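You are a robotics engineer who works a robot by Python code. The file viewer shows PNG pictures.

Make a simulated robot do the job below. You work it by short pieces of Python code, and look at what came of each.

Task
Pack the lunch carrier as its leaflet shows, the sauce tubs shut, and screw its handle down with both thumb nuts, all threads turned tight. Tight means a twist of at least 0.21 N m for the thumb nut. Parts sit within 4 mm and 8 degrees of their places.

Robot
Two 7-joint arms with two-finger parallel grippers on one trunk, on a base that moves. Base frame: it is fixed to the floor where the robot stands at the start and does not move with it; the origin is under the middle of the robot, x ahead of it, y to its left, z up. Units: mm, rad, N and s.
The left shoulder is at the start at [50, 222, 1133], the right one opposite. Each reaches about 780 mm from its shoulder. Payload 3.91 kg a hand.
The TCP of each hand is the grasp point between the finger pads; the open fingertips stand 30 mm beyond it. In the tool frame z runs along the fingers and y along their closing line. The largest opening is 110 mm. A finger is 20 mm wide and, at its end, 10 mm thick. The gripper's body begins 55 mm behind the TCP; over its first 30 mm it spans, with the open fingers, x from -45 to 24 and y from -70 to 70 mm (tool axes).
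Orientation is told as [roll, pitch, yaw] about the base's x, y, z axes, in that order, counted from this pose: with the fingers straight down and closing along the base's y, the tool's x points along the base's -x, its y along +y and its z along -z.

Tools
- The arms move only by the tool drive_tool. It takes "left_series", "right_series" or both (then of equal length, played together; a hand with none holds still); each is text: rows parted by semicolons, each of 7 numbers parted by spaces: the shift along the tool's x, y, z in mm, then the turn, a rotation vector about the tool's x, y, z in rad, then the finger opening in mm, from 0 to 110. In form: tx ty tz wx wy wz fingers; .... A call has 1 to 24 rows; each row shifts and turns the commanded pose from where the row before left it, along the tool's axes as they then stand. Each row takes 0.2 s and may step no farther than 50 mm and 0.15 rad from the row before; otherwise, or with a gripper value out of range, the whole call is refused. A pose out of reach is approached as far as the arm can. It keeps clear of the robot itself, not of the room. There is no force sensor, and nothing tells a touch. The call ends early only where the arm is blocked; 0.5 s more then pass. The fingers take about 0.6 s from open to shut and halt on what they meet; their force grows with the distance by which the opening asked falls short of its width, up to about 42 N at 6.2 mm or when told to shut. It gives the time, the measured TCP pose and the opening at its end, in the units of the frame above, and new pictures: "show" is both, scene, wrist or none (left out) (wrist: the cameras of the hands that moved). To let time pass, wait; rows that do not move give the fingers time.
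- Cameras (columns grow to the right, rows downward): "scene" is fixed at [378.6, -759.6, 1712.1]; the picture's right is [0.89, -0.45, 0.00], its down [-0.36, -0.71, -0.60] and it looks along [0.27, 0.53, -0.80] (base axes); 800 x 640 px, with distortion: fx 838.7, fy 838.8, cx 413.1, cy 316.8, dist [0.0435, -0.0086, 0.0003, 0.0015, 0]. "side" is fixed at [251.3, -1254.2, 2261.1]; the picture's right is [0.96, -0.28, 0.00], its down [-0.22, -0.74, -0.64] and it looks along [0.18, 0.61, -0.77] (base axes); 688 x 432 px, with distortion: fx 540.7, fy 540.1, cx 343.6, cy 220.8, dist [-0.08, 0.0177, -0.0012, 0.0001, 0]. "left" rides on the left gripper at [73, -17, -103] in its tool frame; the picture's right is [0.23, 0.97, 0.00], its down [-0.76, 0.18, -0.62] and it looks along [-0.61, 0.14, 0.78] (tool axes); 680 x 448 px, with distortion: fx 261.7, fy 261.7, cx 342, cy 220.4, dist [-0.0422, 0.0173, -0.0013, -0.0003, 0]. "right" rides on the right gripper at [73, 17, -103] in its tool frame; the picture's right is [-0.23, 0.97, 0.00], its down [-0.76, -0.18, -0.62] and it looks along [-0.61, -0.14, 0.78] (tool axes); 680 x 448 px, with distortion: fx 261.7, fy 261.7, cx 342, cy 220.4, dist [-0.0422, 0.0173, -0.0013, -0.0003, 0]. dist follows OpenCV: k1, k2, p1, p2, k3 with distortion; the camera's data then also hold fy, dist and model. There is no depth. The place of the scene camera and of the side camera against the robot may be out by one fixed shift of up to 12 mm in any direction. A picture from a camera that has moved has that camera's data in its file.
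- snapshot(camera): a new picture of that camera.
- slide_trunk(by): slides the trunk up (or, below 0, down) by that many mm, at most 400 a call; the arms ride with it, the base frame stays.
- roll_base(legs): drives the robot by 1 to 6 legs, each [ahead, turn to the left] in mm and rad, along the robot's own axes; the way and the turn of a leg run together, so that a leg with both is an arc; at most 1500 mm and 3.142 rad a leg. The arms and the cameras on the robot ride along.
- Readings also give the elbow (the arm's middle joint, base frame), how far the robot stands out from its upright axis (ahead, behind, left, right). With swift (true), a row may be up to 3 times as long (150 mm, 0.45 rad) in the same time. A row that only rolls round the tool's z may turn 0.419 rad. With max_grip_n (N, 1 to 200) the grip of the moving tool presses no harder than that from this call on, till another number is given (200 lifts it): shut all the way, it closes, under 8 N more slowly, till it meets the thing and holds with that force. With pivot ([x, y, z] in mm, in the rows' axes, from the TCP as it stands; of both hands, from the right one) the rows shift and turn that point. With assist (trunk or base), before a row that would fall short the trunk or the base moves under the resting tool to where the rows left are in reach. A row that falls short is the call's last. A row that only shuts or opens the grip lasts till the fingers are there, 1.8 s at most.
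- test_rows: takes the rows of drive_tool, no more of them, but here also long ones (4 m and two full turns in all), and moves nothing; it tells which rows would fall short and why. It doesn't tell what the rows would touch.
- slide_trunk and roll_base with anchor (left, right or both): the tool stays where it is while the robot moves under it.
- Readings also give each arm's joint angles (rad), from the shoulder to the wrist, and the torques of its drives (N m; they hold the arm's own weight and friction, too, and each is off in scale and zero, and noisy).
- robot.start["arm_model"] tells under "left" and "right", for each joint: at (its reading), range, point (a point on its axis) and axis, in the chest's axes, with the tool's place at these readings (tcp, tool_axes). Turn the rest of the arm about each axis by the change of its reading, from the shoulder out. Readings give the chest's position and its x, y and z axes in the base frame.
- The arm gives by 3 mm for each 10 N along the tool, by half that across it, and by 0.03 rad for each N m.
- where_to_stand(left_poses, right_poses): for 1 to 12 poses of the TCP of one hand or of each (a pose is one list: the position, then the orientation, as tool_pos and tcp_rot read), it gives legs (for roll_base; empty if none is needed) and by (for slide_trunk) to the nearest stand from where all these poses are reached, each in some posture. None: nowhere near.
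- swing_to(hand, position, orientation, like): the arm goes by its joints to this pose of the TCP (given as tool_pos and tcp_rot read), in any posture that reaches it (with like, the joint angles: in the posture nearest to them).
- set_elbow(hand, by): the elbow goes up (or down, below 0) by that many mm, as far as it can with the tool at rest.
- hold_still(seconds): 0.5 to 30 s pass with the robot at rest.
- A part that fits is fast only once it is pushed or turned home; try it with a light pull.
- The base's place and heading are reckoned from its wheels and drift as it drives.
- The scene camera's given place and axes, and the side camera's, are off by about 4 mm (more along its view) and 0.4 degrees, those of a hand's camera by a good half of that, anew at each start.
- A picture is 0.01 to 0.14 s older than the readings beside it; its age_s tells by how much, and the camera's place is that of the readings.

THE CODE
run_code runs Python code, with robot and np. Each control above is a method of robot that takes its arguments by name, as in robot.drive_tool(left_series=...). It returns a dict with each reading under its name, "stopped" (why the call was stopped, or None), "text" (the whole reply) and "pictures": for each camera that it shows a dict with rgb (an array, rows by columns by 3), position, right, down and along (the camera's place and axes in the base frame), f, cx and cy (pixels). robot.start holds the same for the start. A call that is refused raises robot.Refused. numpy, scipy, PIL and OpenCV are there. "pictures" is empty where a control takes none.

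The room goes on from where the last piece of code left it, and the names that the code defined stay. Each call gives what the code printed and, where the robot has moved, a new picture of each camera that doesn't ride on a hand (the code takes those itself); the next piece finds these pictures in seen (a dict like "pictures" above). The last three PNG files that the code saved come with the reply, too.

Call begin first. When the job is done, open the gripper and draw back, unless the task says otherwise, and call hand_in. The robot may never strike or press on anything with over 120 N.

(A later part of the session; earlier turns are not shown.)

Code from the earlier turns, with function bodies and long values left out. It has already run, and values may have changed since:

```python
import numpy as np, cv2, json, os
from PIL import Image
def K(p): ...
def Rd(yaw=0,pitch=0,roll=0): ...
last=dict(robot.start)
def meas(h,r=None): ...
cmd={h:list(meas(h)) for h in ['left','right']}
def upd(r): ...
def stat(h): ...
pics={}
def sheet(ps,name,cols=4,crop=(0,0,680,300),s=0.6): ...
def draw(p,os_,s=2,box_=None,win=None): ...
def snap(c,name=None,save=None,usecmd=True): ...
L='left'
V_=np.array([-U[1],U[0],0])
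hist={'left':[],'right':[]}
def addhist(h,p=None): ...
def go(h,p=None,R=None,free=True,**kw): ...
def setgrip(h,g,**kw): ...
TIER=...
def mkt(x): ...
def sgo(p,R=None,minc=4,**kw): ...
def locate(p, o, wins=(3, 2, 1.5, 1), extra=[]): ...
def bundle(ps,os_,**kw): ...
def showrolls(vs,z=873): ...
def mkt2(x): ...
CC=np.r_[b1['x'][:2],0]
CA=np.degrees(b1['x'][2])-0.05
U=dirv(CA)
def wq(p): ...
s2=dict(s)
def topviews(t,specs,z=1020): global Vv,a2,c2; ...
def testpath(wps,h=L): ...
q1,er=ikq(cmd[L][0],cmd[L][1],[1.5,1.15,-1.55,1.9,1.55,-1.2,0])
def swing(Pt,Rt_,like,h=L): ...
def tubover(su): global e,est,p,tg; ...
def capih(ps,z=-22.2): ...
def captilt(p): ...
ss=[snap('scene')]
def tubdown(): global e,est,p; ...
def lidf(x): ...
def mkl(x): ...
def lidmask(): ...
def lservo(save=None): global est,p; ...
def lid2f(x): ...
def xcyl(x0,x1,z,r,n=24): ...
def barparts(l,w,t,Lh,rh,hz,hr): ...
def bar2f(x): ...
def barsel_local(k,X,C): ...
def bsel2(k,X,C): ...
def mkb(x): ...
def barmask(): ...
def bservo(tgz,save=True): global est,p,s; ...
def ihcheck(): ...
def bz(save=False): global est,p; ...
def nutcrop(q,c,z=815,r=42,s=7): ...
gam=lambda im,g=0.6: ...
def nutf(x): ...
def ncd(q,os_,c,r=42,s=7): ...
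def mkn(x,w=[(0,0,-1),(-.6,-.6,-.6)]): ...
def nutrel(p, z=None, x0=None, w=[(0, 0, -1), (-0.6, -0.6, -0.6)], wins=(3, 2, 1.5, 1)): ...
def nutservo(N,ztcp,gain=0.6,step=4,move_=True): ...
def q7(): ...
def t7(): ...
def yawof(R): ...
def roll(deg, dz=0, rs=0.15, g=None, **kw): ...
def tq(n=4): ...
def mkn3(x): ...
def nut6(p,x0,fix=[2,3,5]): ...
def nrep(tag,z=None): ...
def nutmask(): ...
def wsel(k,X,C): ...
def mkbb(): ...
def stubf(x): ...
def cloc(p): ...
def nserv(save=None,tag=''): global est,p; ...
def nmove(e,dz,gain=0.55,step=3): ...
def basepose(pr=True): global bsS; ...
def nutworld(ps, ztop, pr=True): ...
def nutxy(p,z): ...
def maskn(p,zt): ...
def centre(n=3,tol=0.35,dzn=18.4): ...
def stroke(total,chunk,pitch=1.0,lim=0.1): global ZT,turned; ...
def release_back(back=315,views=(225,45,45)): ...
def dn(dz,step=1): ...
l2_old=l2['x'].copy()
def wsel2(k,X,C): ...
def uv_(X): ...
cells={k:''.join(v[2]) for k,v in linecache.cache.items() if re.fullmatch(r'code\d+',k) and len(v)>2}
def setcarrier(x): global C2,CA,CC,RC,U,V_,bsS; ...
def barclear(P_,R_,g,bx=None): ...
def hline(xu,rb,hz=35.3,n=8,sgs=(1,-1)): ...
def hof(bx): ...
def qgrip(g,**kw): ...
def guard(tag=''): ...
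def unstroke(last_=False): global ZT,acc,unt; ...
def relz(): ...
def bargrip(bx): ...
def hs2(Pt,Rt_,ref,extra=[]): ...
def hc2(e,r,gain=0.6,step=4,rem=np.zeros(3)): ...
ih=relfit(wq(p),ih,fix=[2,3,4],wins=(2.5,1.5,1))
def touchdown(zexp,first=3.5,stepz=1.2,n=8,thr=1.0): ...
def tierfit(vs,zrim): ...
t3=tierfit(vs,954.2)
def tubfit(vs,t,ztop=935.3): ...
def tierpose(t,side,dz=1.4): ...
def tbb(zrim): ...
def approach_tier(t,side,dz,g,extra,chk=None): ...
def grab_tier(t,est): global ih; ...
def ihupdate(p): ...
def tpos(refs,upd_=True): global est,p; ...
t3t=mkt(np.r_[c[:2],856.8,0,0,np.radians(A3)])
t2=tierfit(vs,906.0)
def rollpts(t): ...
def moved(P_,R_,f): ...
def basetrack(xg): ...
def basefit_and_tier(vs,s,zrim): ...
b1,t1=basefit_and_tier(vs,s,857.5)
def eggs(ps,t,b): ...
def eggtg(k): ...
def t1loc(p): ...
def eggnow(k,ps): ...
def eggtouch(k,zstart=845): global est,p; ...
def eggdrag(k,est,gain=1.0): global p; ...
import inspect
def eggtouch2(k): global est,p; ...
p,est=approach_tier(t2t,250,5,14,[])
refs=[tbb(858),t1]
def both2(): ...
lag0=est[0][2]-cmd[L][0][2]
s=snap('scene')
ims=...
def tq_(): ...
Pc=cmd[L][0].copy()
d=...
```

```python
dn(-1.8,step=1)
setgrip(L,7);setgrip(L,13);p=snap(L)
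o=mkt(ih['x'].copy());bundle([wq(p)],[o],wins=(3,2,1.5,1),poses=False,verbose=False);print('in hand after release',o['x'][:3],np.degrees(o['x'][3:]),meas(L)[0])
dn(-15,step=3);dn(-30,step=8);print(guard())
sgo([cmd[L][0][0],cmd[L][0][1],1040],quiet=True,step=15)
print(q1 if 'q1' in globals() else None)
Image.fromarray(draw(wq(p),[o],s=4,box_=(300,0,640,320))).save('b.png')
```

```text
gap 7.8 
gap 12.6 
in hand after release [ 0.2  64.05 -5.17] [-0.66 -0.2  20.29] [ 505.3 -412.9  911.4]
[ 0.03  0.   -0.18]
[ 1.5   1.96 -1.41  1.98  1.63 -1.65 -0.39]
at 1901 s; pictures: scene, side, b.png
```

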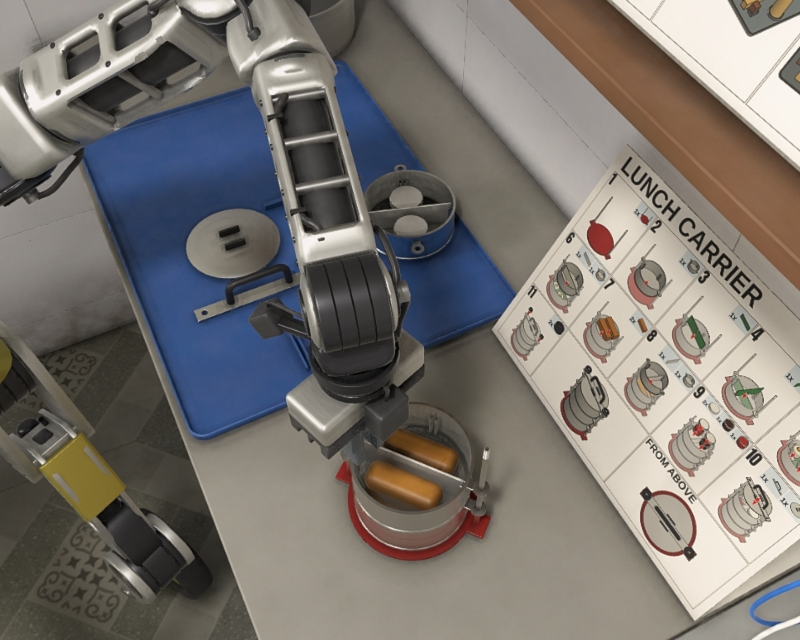

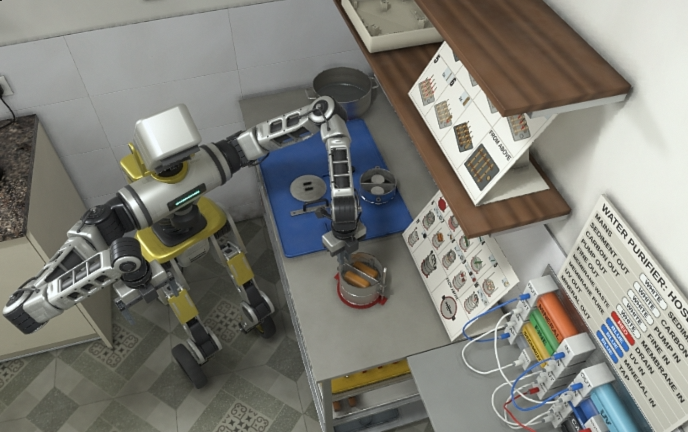

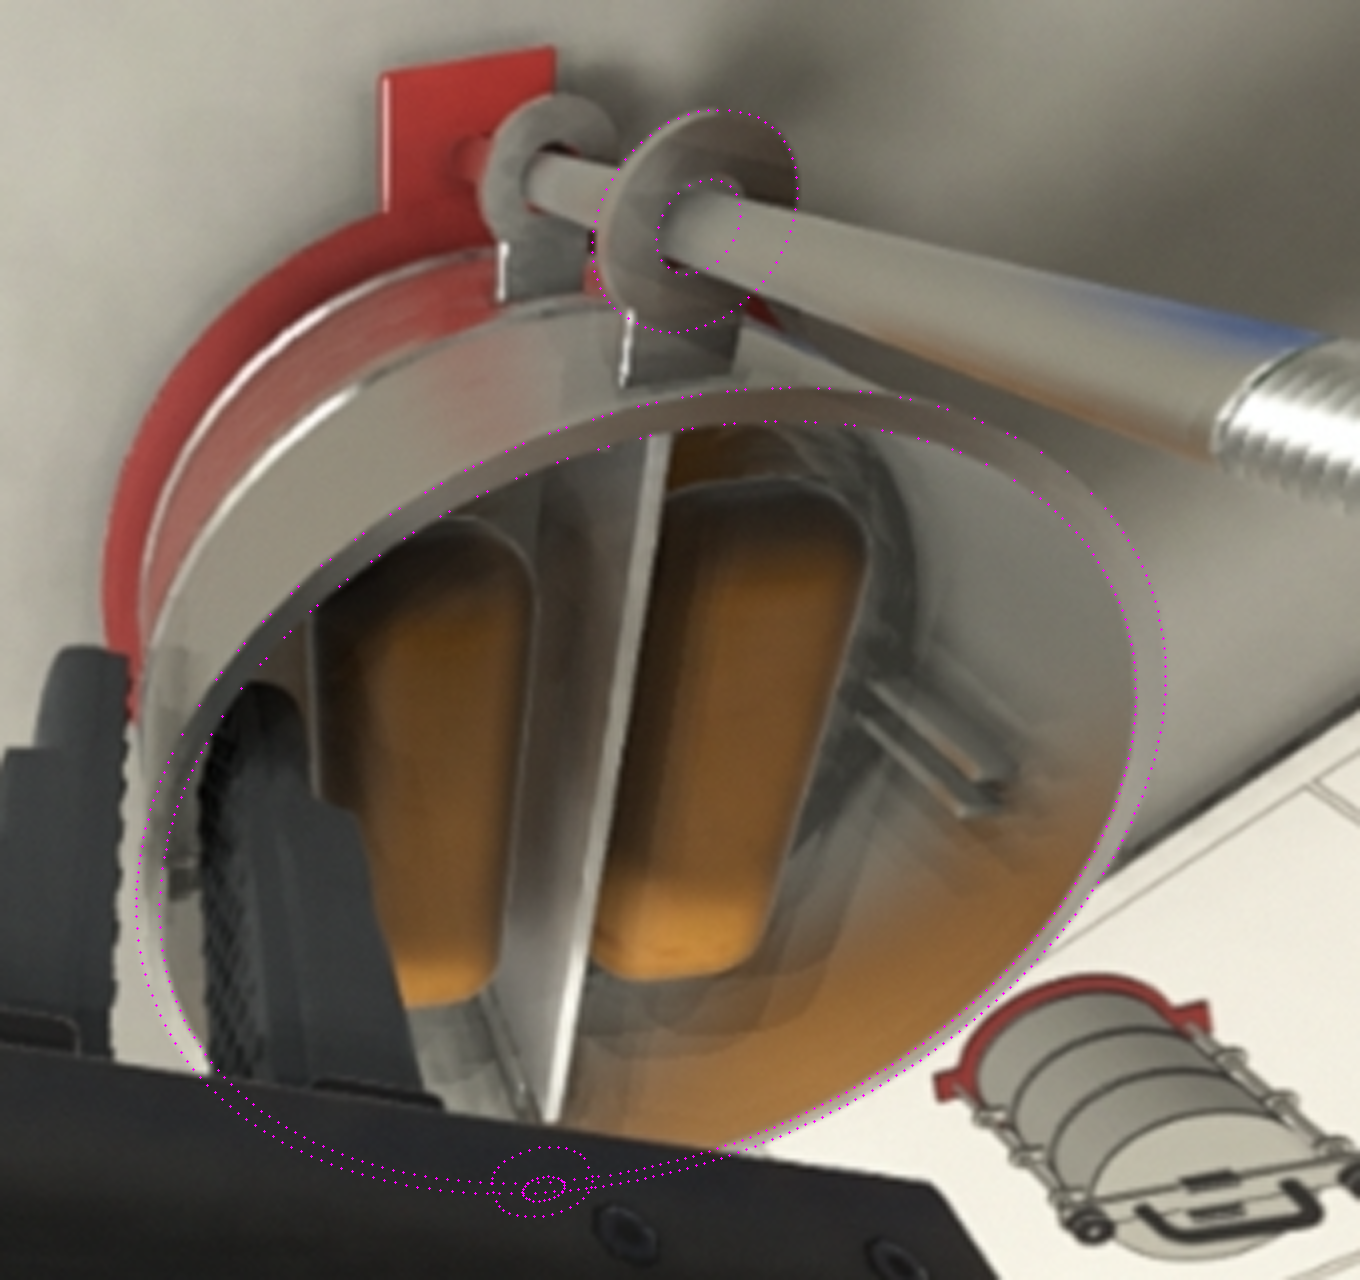

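```python
r=upd(robot.slide_trunk(by=70));print(r['stopped'],last['chest position'])
cmd[L]=list(meas(L));hist[L].clear();addhist(L);stat(L)
for P_ in ([570,-200,1080],[600,-50,1050],[605,50,1040],[605,110,1030]):
    go(L,P_,Rd(-90),quiet=True);print(P_,np.array(last['left_joint angles']),last['left_elbow'])
```

```text
None [77.9, -90.0, 1229.2]
left t=1902 pos [ 507.1 -415.  1108.2] rpy [  0.63   0.23 -71.45] gap 12.6 err [0. 0. 0.] rerr [0. 0. 0.] q [-0.85  2.44  0.75  1.63  2.1  -1.28  0.53] 
[570, -200, 1080] [-0.35  1.41  0.62  2.15  1.59 -1.86  0.08] [570.8, 75.7, 1186.9]
[600, -50, 1050] [-0.91  0.89  1.3   2.21  1.39 -2.01 -0.46] [466.0, 179.2, 1119.2]
[605, 50, 1040] [-1.03  0.64  1.5   2.13  1.33 -2.01 -0.84] [394.4, 212.7, 1112.8]
[605, 110, 1030] [-1.08  0.52  1.57  2.04  1.28 -1.97 -1.07] [361.3, 224.1, 1111.4]
at 1907 s; pictures: scene, side
```

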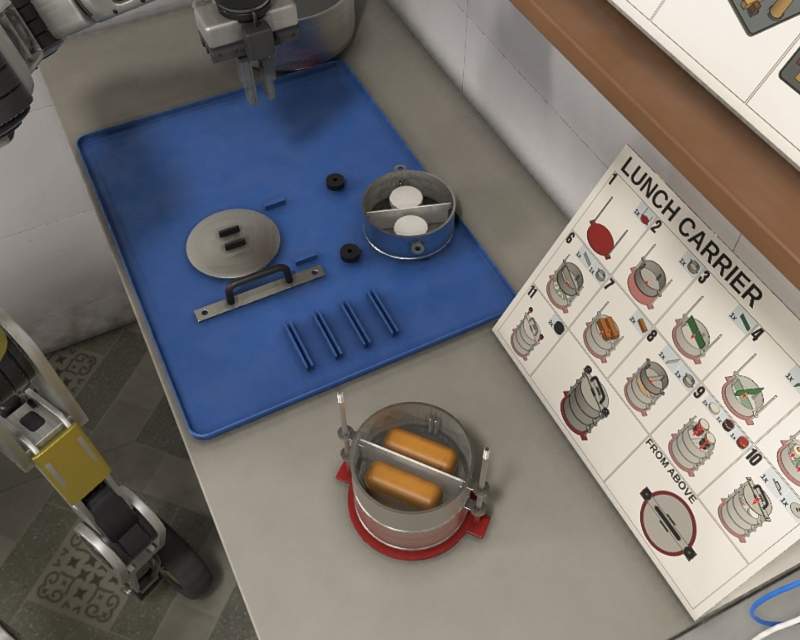

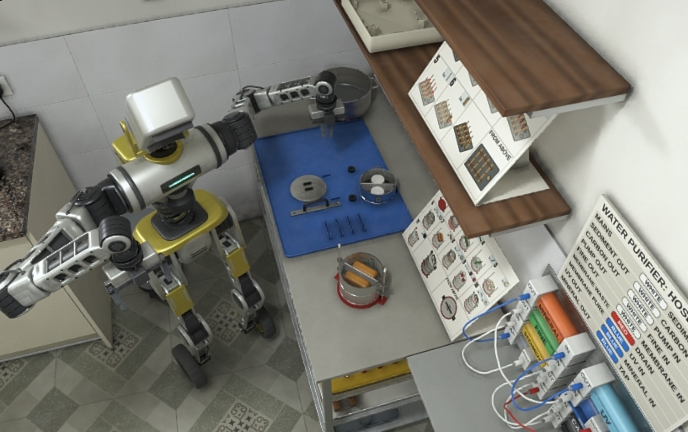

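```python
go(L,[600,-140,1040],Rd(-90),quiet=True);print(np.array(last['left_joint angles']),last['left_elbow'])
swing([610,-130,1040],Rd(-90),[1.5,1.7,-1.41,2.1,1.63,-1.75,-0.2])
print(guard())
```

```text
[-0.83  1.2   1.02  2.15  1.44 -1.83 -0.17] [536.9, 131.0, 1155.4]
left t=1914 pos [ 610.7 -130.9 1040.3] rpy [ -0.29  -0.06 -90.07] gap 12.6 err [ 0.7 -0.9  0.3] rerr [-0.06  0.29 -0.07] q [ 1.41  1.91 -1.46  2.12  1.6  -1.5  -0.21] 
None [532.8, 148.9, 1248.1]
[-0.02  0.   -0.06]
at 1914 s; pictures: scene, side
```

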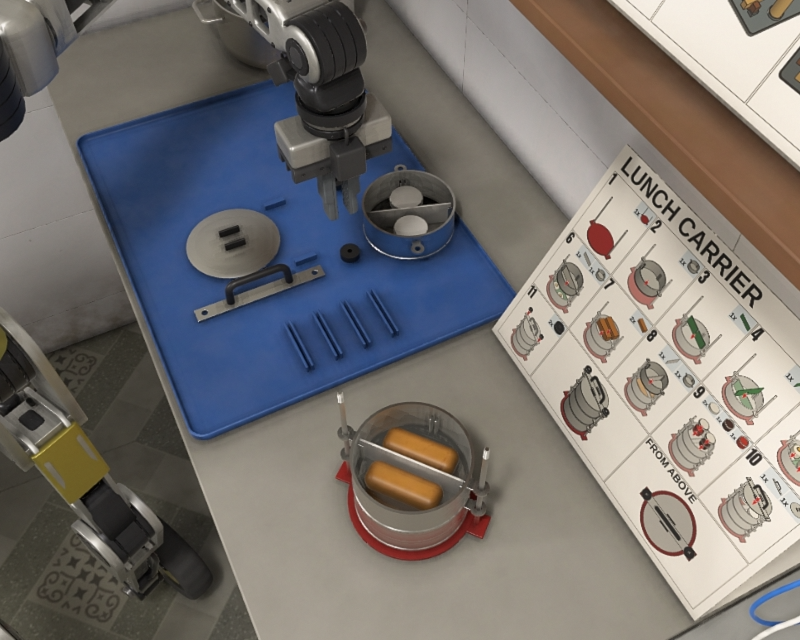

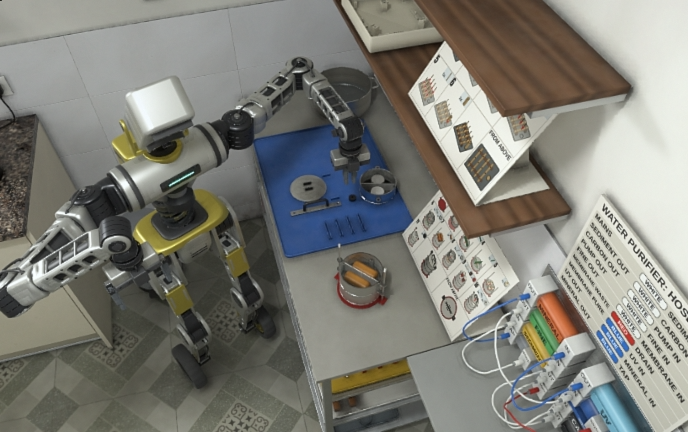

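```python
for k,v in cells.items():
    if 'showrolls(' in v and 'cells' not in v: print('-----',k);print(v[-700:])
sgo([570,-380,1040],Rd(-90),quiet=True,g=110);print(np.array(last['left_joint angles']))
t2=mkt([CC[0],CC[1],906.2,0,0,np.radians(CA)])
vs=topviews(t2,[(CA,0,23),(CA,0,-23),(CA-90,0,0),(CA-150,0,0)],z=1025)
t2=tierfit(vs,906.2)
for q in vs: locate(q,t2)
a2=np.degrees(t2['x'][5]);c2=np.r_[t2['x'][:2],0]
sheet(showrolls(vs),'a.png',cols=2,s=1)
```

```text
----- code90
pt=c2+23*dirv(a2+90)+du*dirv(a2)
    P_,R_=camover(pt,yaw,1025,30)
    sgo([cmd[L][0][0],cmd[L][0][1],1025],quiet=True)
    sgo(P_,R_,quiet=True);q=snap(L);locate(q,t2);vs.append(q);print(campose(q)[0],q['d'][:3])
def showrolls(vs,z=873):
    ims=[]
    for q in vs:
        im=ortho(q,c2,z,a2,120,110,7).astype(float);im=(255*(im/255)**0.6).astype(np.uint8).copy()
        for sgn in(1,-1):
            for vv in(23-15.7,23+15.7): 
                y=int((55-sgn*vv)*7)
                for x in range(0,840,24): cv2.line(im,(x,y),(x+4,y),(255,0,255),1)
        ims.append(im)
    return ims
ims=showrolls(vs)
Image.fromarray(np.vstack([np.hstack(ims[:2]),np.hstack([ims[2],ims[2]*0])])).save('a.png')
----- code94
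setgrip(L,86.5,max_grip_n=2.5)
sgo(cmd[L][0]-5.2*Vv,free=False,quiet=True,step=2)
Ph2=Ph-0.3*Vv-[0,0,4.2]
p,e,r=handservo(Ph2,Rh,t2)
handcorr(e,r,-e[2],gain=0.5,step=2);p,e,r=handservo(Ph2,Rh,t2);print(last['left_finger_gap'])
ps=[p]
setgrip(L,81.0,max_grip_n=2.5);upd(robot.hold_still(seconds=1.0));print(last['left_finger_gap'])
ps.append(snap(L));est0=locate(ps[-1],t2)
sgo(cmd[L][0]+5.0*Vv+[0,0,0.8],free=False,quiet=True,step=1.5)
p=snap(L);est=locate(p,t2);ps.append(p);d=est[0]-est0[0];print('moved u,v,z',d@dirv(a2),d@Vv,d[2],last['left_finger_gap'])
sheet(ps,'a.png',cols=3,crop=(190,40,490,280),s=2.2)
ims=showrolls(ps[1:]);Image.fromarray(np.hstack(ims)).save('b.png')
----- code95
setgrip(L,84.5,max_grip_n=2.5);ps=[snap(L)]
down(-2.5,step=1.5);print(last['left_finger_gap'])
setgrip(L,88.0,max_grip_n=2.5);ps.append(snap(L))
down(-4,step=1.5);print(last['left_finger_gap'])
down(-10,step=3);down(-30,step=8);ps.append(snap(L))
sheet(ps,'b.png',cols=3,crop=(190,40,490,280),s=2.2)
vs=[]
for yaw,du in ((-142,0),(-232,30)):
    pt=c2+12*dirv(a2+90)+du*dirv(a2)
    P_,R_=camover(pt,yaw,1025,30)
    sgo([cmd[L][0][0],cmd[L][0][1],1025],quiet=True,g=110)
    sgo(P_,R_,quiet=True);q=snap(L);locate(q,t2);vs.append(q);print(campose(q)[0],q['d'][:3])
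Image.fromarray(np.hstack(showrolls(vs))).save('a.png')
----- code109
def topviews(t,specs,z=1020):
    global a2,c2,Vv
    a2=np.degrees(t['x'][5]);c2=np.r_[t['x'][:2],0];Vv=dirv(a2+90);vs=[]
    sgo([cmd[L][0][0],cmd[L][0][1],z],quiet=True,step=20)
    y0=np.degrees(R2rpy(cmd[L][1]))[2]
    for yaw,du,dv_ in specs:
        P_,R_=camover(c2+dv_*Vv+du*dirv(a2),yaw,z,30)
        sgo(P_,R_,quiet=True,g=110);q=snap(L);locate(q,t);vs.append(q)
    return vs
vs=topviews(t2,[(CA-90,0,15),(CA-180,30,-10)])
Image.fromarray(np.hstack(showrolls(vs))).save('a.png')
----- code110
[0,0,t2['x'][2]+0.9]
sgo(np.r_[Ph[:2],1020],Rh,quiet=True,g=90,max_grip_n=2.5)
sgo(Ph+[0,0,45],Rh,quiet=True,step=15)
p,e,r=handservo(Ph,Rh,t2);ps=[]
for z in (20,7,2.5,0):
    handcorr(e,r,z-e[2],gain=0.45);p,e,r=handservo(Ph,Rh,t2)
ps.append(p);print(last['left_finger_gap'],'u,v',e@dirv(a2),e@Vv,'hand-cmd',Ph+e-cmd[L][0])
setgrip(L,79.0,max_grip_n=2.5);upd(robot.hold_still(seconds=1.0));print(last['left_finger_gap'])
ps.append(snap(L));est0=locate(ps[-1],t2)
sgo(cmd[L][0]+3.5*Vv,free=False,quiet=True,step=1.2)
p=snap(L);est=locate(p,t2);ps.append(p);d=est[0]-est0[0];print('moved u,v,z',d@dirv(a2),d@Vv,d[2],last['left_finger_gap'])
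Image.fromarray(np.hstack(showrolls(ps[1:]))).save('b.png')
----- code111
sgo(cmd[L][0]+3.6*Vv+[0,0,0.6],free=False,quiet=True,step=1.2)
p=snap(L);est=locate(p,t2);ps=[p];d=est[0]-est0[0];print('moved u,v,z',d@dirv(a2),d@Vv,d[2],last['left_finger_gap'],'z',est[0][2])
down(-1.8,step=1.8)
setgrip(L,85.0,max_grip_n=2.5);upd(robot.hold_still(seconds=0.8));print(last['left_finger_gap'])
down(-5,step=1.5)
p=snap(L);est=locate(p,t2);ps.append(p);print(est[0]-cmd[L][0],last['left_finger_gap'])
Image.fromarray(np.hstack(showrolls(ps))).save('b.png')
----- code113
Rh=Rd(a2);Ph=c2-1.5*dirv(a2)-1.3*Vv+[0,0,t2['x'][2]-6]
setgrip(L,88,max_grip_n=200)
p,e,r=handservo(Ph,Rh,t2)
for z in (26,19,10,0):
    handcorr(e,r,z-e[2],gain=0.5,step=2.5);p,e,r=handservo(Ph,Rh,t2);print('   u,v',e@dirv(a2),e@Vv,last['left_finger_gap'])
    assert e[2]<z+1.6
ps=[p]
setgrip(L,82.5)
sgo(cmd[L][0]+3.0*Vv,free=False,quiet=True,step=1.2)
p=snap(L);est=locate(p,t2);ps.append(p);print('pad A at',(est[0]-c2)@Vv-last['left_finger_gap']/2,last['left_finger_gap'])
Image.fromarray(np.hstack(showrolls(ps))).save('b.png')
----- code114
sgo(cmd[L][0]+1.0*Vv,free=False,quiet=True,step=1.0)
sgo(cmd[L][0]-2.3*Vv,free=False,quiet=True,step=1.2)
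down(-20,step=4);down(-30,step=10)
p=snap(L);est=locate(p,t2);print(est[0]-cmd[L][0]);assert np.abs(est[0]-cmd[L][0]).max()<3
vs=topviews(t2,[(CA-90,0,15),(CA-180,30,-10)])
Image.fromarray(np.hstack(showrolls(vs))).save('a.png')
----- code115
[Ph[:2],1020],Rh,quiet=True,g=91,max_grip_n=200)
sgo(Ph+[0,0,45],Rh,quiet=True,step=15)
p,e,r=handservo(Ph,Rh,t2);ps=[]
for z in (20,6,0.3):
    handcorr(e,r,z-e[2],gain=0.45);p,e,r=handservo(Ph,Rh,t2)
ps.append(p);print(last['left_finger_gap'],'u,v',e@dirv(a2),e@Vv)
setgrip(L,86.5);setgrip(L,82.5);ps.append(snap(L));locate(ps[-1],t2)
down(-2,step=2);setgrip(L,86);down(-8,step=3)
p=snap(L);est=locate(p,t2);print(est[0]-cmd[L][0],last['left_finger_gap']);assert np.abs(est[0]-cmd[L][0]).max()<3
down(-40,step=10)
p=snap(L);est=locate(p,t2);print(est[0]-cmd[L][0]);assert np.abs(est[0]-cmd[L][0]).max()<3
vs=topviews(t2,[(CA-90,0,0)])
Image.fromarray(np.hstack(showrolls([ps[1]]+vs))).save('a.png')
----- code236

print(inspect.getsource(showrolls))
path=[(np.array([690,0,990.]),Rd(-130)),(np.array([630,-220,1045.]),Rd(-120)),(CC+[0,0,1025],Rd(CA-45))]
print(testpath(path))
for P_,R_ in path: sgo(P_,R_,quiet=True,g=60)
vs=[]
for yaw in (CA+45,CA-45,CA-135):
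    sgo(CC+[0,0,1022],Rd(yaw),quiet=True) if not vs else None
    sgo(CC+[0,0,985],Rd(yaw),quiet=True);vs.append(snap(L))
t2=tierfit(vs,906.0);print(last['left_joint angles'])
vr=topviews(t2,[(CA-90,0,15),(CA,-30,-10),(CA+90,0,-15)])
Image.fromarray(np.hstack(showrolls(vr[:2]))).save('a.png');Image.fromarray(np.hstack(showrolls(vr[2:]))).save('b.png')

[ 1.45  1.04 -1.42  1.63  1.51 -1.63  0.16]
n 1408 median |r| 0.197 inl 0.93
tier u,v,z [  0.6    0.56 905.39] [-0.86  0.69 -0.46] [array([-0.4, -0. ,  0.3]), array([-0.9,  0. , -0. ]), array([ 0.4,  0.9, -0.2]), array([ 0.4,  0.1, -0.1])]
at 1925 s; pictures: scene, side, a.png
```

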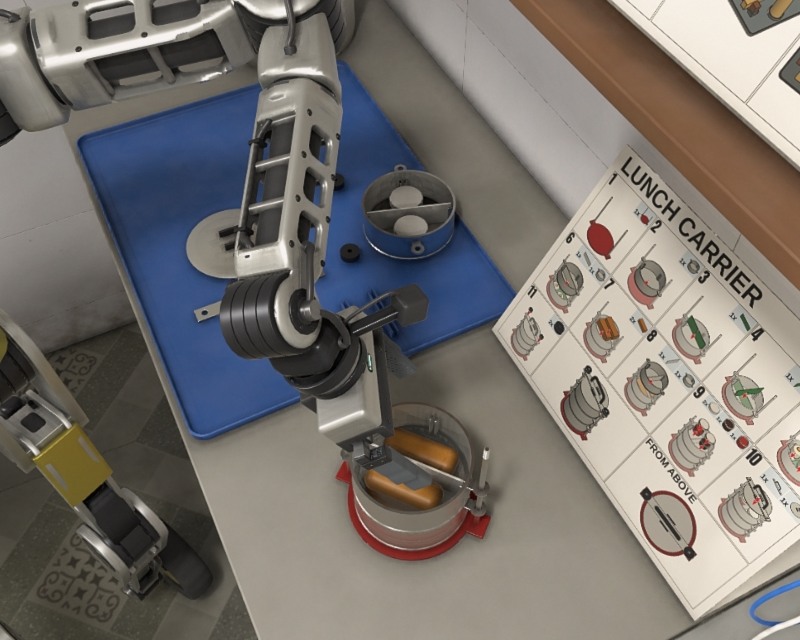

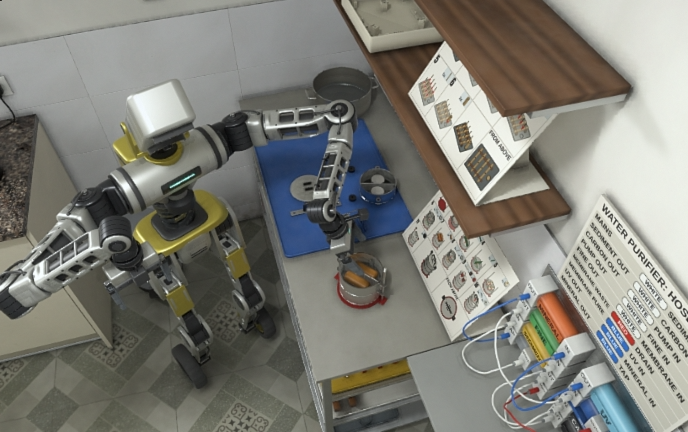

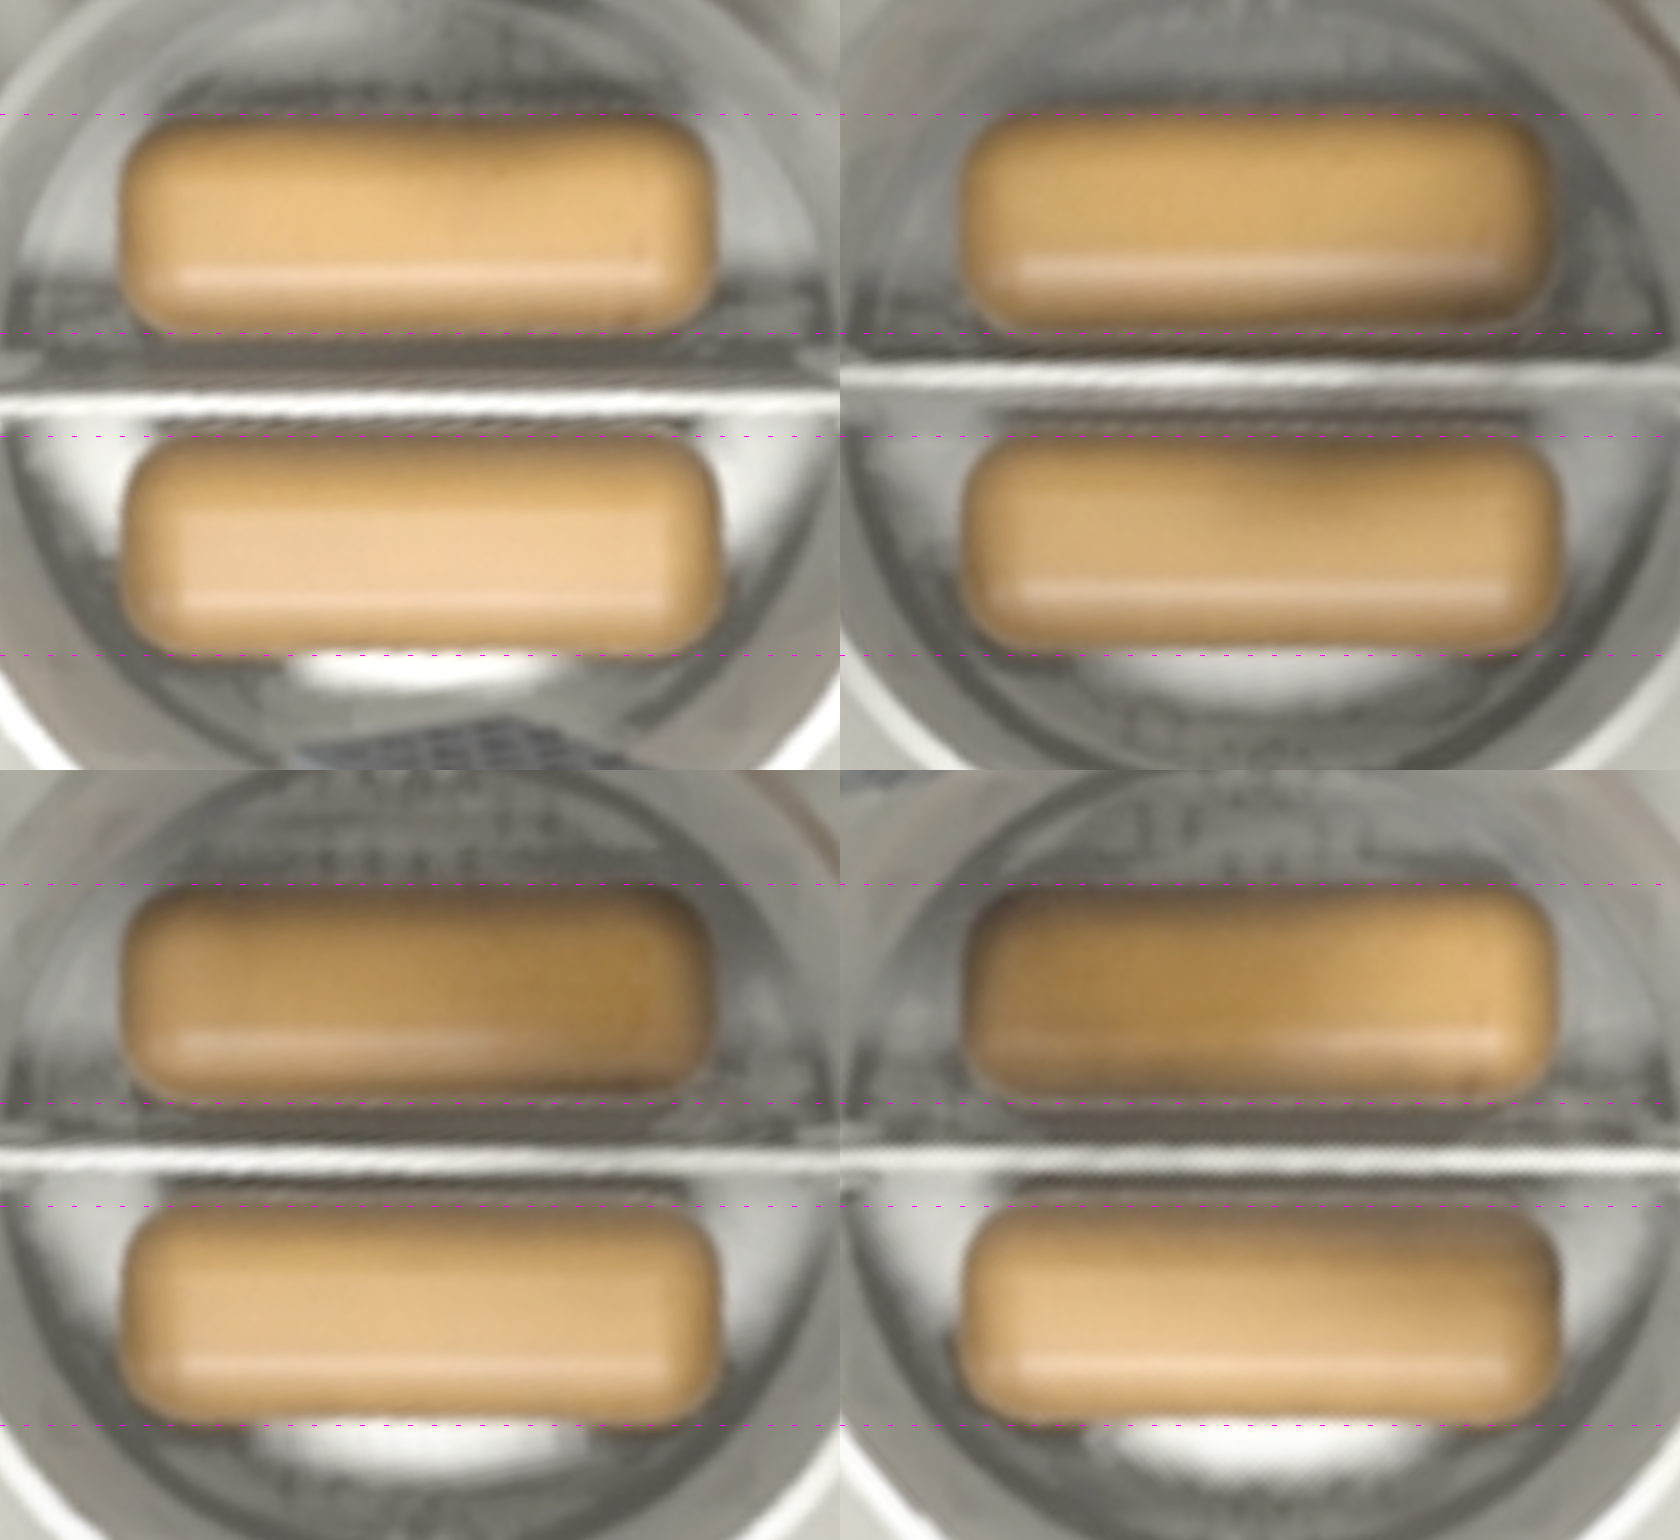

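```python
sgo(CC+[0,0,1025],Rd(CA-135),quiet=True,g=60)
vo=[]
for yaw in (CA-135,CA-45,CA+45):
    sgo(CC+[0,0,975],Rd(yaw),quiet=True);vo.append(snap(L))
sgo(CC+[0,0,1030],quiet=True)
t2=tierfit(vo,906.0)
sheet([draw(q,[t2,t1],s=3,box_=(200,0,500,280)) for q in vo],'a.png',cols=2,s=1)
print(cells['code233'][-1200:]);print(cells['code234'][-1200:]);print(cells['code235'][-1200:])
```

```text
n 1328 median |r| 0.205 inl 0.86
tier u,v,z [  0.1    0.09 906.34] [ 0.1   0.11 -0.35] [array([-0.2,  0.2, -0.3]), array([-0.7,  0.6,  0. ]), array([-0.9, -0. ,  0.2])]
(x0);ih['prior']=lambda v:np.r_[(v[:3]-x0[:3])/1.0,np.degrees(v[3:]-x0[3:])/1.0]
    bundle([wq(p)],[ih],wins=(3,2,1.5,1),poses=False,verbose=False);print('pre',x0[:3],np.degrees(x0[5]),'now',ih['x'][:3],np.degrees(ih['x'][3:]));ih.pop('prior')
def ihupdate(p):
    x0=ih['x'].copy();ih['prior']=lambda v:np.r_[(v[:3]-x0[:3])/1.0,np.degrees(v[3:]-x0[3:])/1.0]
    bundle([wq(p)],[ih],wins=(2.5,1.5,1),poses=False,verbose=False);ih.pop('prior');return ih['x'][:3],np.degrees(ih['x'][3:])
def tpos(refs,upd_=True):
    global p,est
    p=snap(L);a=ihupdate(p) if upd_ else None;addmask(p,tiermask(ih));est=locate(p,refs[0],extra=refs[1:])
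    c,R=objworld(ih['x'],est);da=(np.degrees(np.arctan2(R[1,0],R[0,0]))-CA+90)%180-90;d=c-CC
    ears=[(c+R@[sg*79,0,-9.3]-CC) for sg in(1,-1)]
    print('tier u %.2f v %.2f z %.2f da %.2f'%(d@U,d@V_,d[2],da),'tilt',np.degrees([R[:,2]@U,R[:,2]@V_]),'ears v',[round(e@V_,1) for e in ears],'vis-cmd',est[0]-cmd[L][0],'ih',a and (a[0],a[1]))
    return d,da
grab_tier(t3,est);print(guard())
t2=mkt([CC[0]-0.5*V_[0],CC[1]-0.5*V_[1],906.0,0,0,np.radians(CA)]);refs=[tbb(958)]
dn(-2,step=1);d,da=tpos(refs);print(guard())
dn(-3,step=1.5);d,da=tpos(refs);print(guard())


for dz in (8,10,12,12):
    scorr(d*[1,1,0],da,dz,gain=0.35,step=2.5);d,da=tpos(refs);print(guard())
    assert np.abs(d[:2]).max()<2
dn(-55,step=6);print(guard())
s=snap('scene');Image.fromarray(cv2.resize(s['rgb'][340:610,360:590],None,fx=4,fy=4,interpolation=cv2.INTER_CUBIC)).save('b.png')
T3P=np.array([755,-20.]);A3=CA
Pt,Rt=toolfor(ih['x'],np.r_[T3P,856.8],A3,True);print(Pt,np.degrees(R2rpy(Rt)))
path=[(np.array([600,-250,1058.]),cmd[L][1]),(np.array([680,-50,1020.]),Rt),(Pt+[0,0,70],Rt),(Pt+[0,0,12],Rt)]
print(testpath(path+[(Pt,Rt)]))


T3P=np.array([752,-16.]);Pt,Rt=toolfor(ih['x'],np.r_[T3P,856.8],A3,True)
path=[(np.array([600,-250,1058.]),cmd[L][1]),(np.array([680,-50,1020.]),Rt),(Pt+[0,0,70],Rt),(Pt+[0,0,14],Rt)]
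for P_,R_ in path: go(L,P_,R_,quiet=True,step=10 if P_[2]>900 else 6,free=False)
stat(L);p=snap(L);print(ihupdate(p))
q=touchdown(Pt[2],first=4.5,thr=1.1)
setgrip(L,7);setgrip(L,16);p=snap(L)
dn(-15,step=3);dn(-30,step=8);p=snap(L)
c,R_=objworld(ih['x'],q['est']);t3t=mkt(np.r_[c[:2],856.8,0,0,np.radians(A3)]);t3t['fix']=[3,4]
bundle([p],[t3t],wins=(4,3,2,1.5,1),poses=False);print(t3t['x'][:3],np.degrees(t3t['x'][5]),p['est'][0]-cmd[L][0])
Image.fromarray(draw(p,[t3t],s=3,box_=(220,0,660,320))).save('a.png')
at 1934 s; pictures: scene, side, a.png
```

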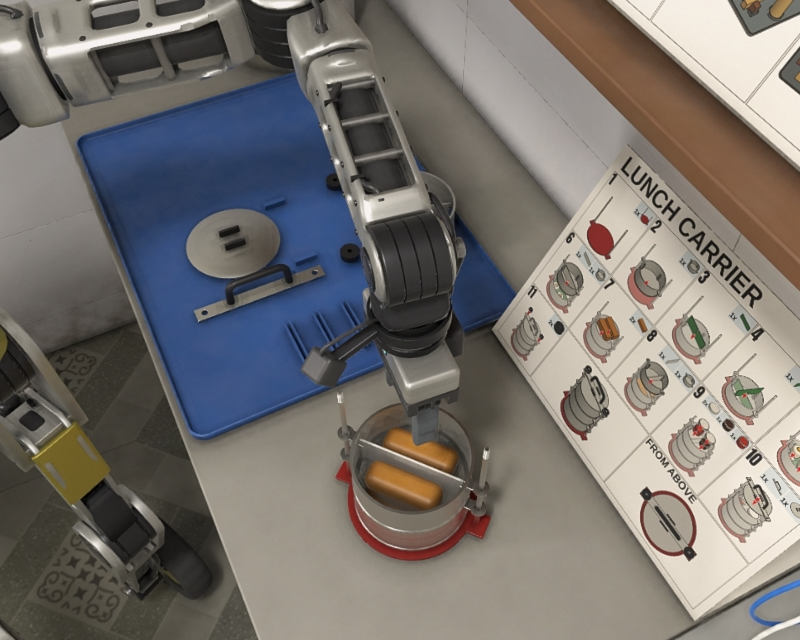

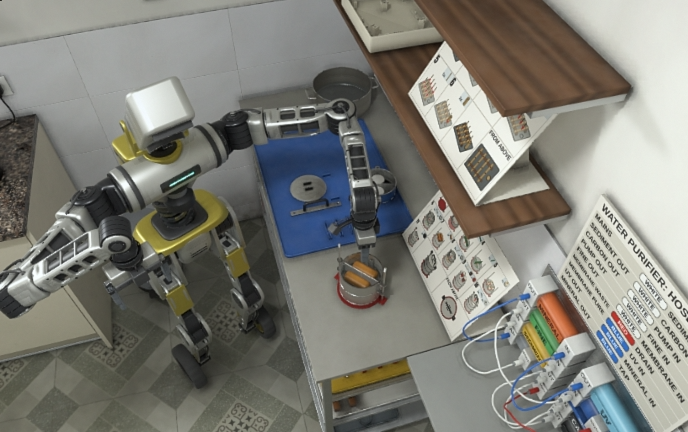

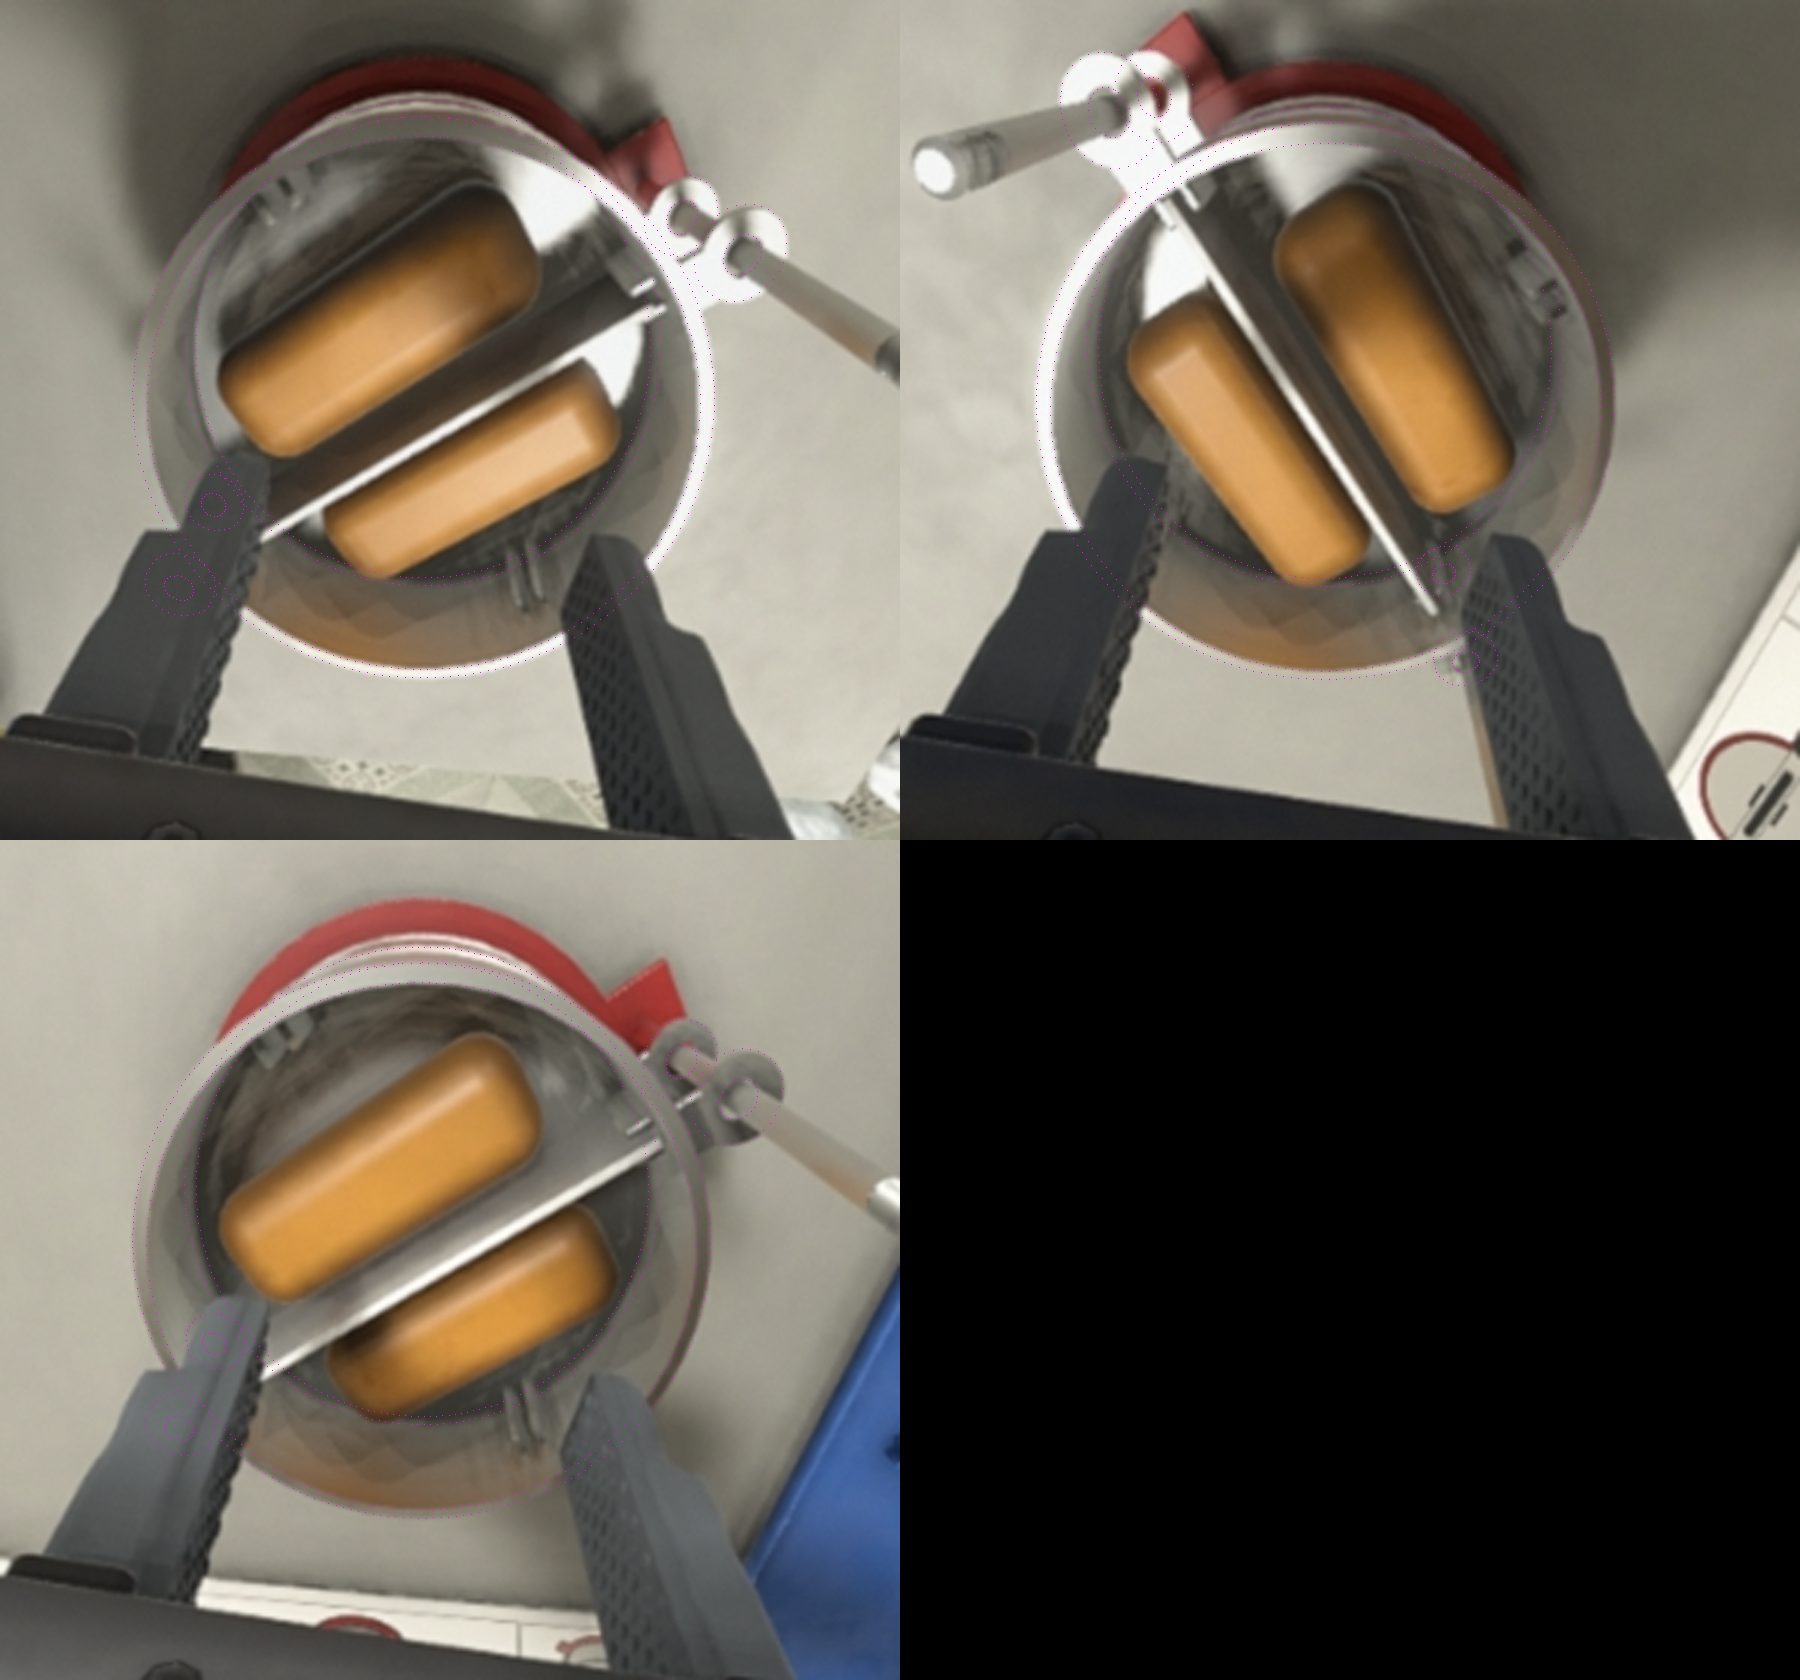

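```python
Pg,Rg,yaw=tierpose(t3t,238,1.4);print(Pg,yaw)
path=[(np.array([600,-250,1045.]),Rd(-90)),(np.array([680,-50,1020.]),Rg),(Pg+[0,0,100],Rg)]
print(testpath(path+[(Pg,Rg)]))
for P_,R_ in path: sgo(P_,R_,quiet=True,g=60)
p=snap(L);t3t['fix']=[3,4];bundle([p],[t3t],wins=(4,3,2,1.5,1),poses=False);print(t3t['x'][:3],np.degrees(t3t['x'][5]),p['est'][0]-cmd[L][0]);print(np.array(last['left_joint angles']))
Image.fromarray(draw(p,[t3t],s=3,box_=(220,0,660,320))).save('b.png')
t3t['x'][2]=855.5;t3t.pop('fix')
p,est=approach_tier(t3t,238,1.4,16,[])
Image.fromarray(draw(p,[t3t],s=3,box_=(220,0,660,320))).save('a.png')
```

```text
[712.1   31.81 856.83] -140.19526292245882
every row is in reach
n 340 median |r| 0.233 inl 0.86
[753.89 -17.35 856.18] -108.28268821113573 [-0.9   0.93  1.05]
[ 1.84  2.17 -1.93  1.66  1.41 -1.45 -1.77]
  hand err [ 0.04  0.1  44.39] [0.18 0.11 0.08] vis-cmd [ 0.04  0.1  -0.61]
  hand err [-0.   -0.28 34.41] [0.09 0.04 0.03] vis-cmd [ 0.02 -0.22 -0.19]
  hand err [-0.21  0.37 19.81] [0.1  0.07 0.03] vis-cmd [-0.19  0.27 -0.38]
  hand err [0.3 0.2 8.4] [ 0.07 -0.    0.04] vis-cmd [0.24 0.25 0.02]
  hand err [0.35 0.08 0.41] [0.13 0.03 0.02] vis-cmd [0.41 0.2  0.43]
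at 1945 s; pictures: scene, side, b.png, a.png
```

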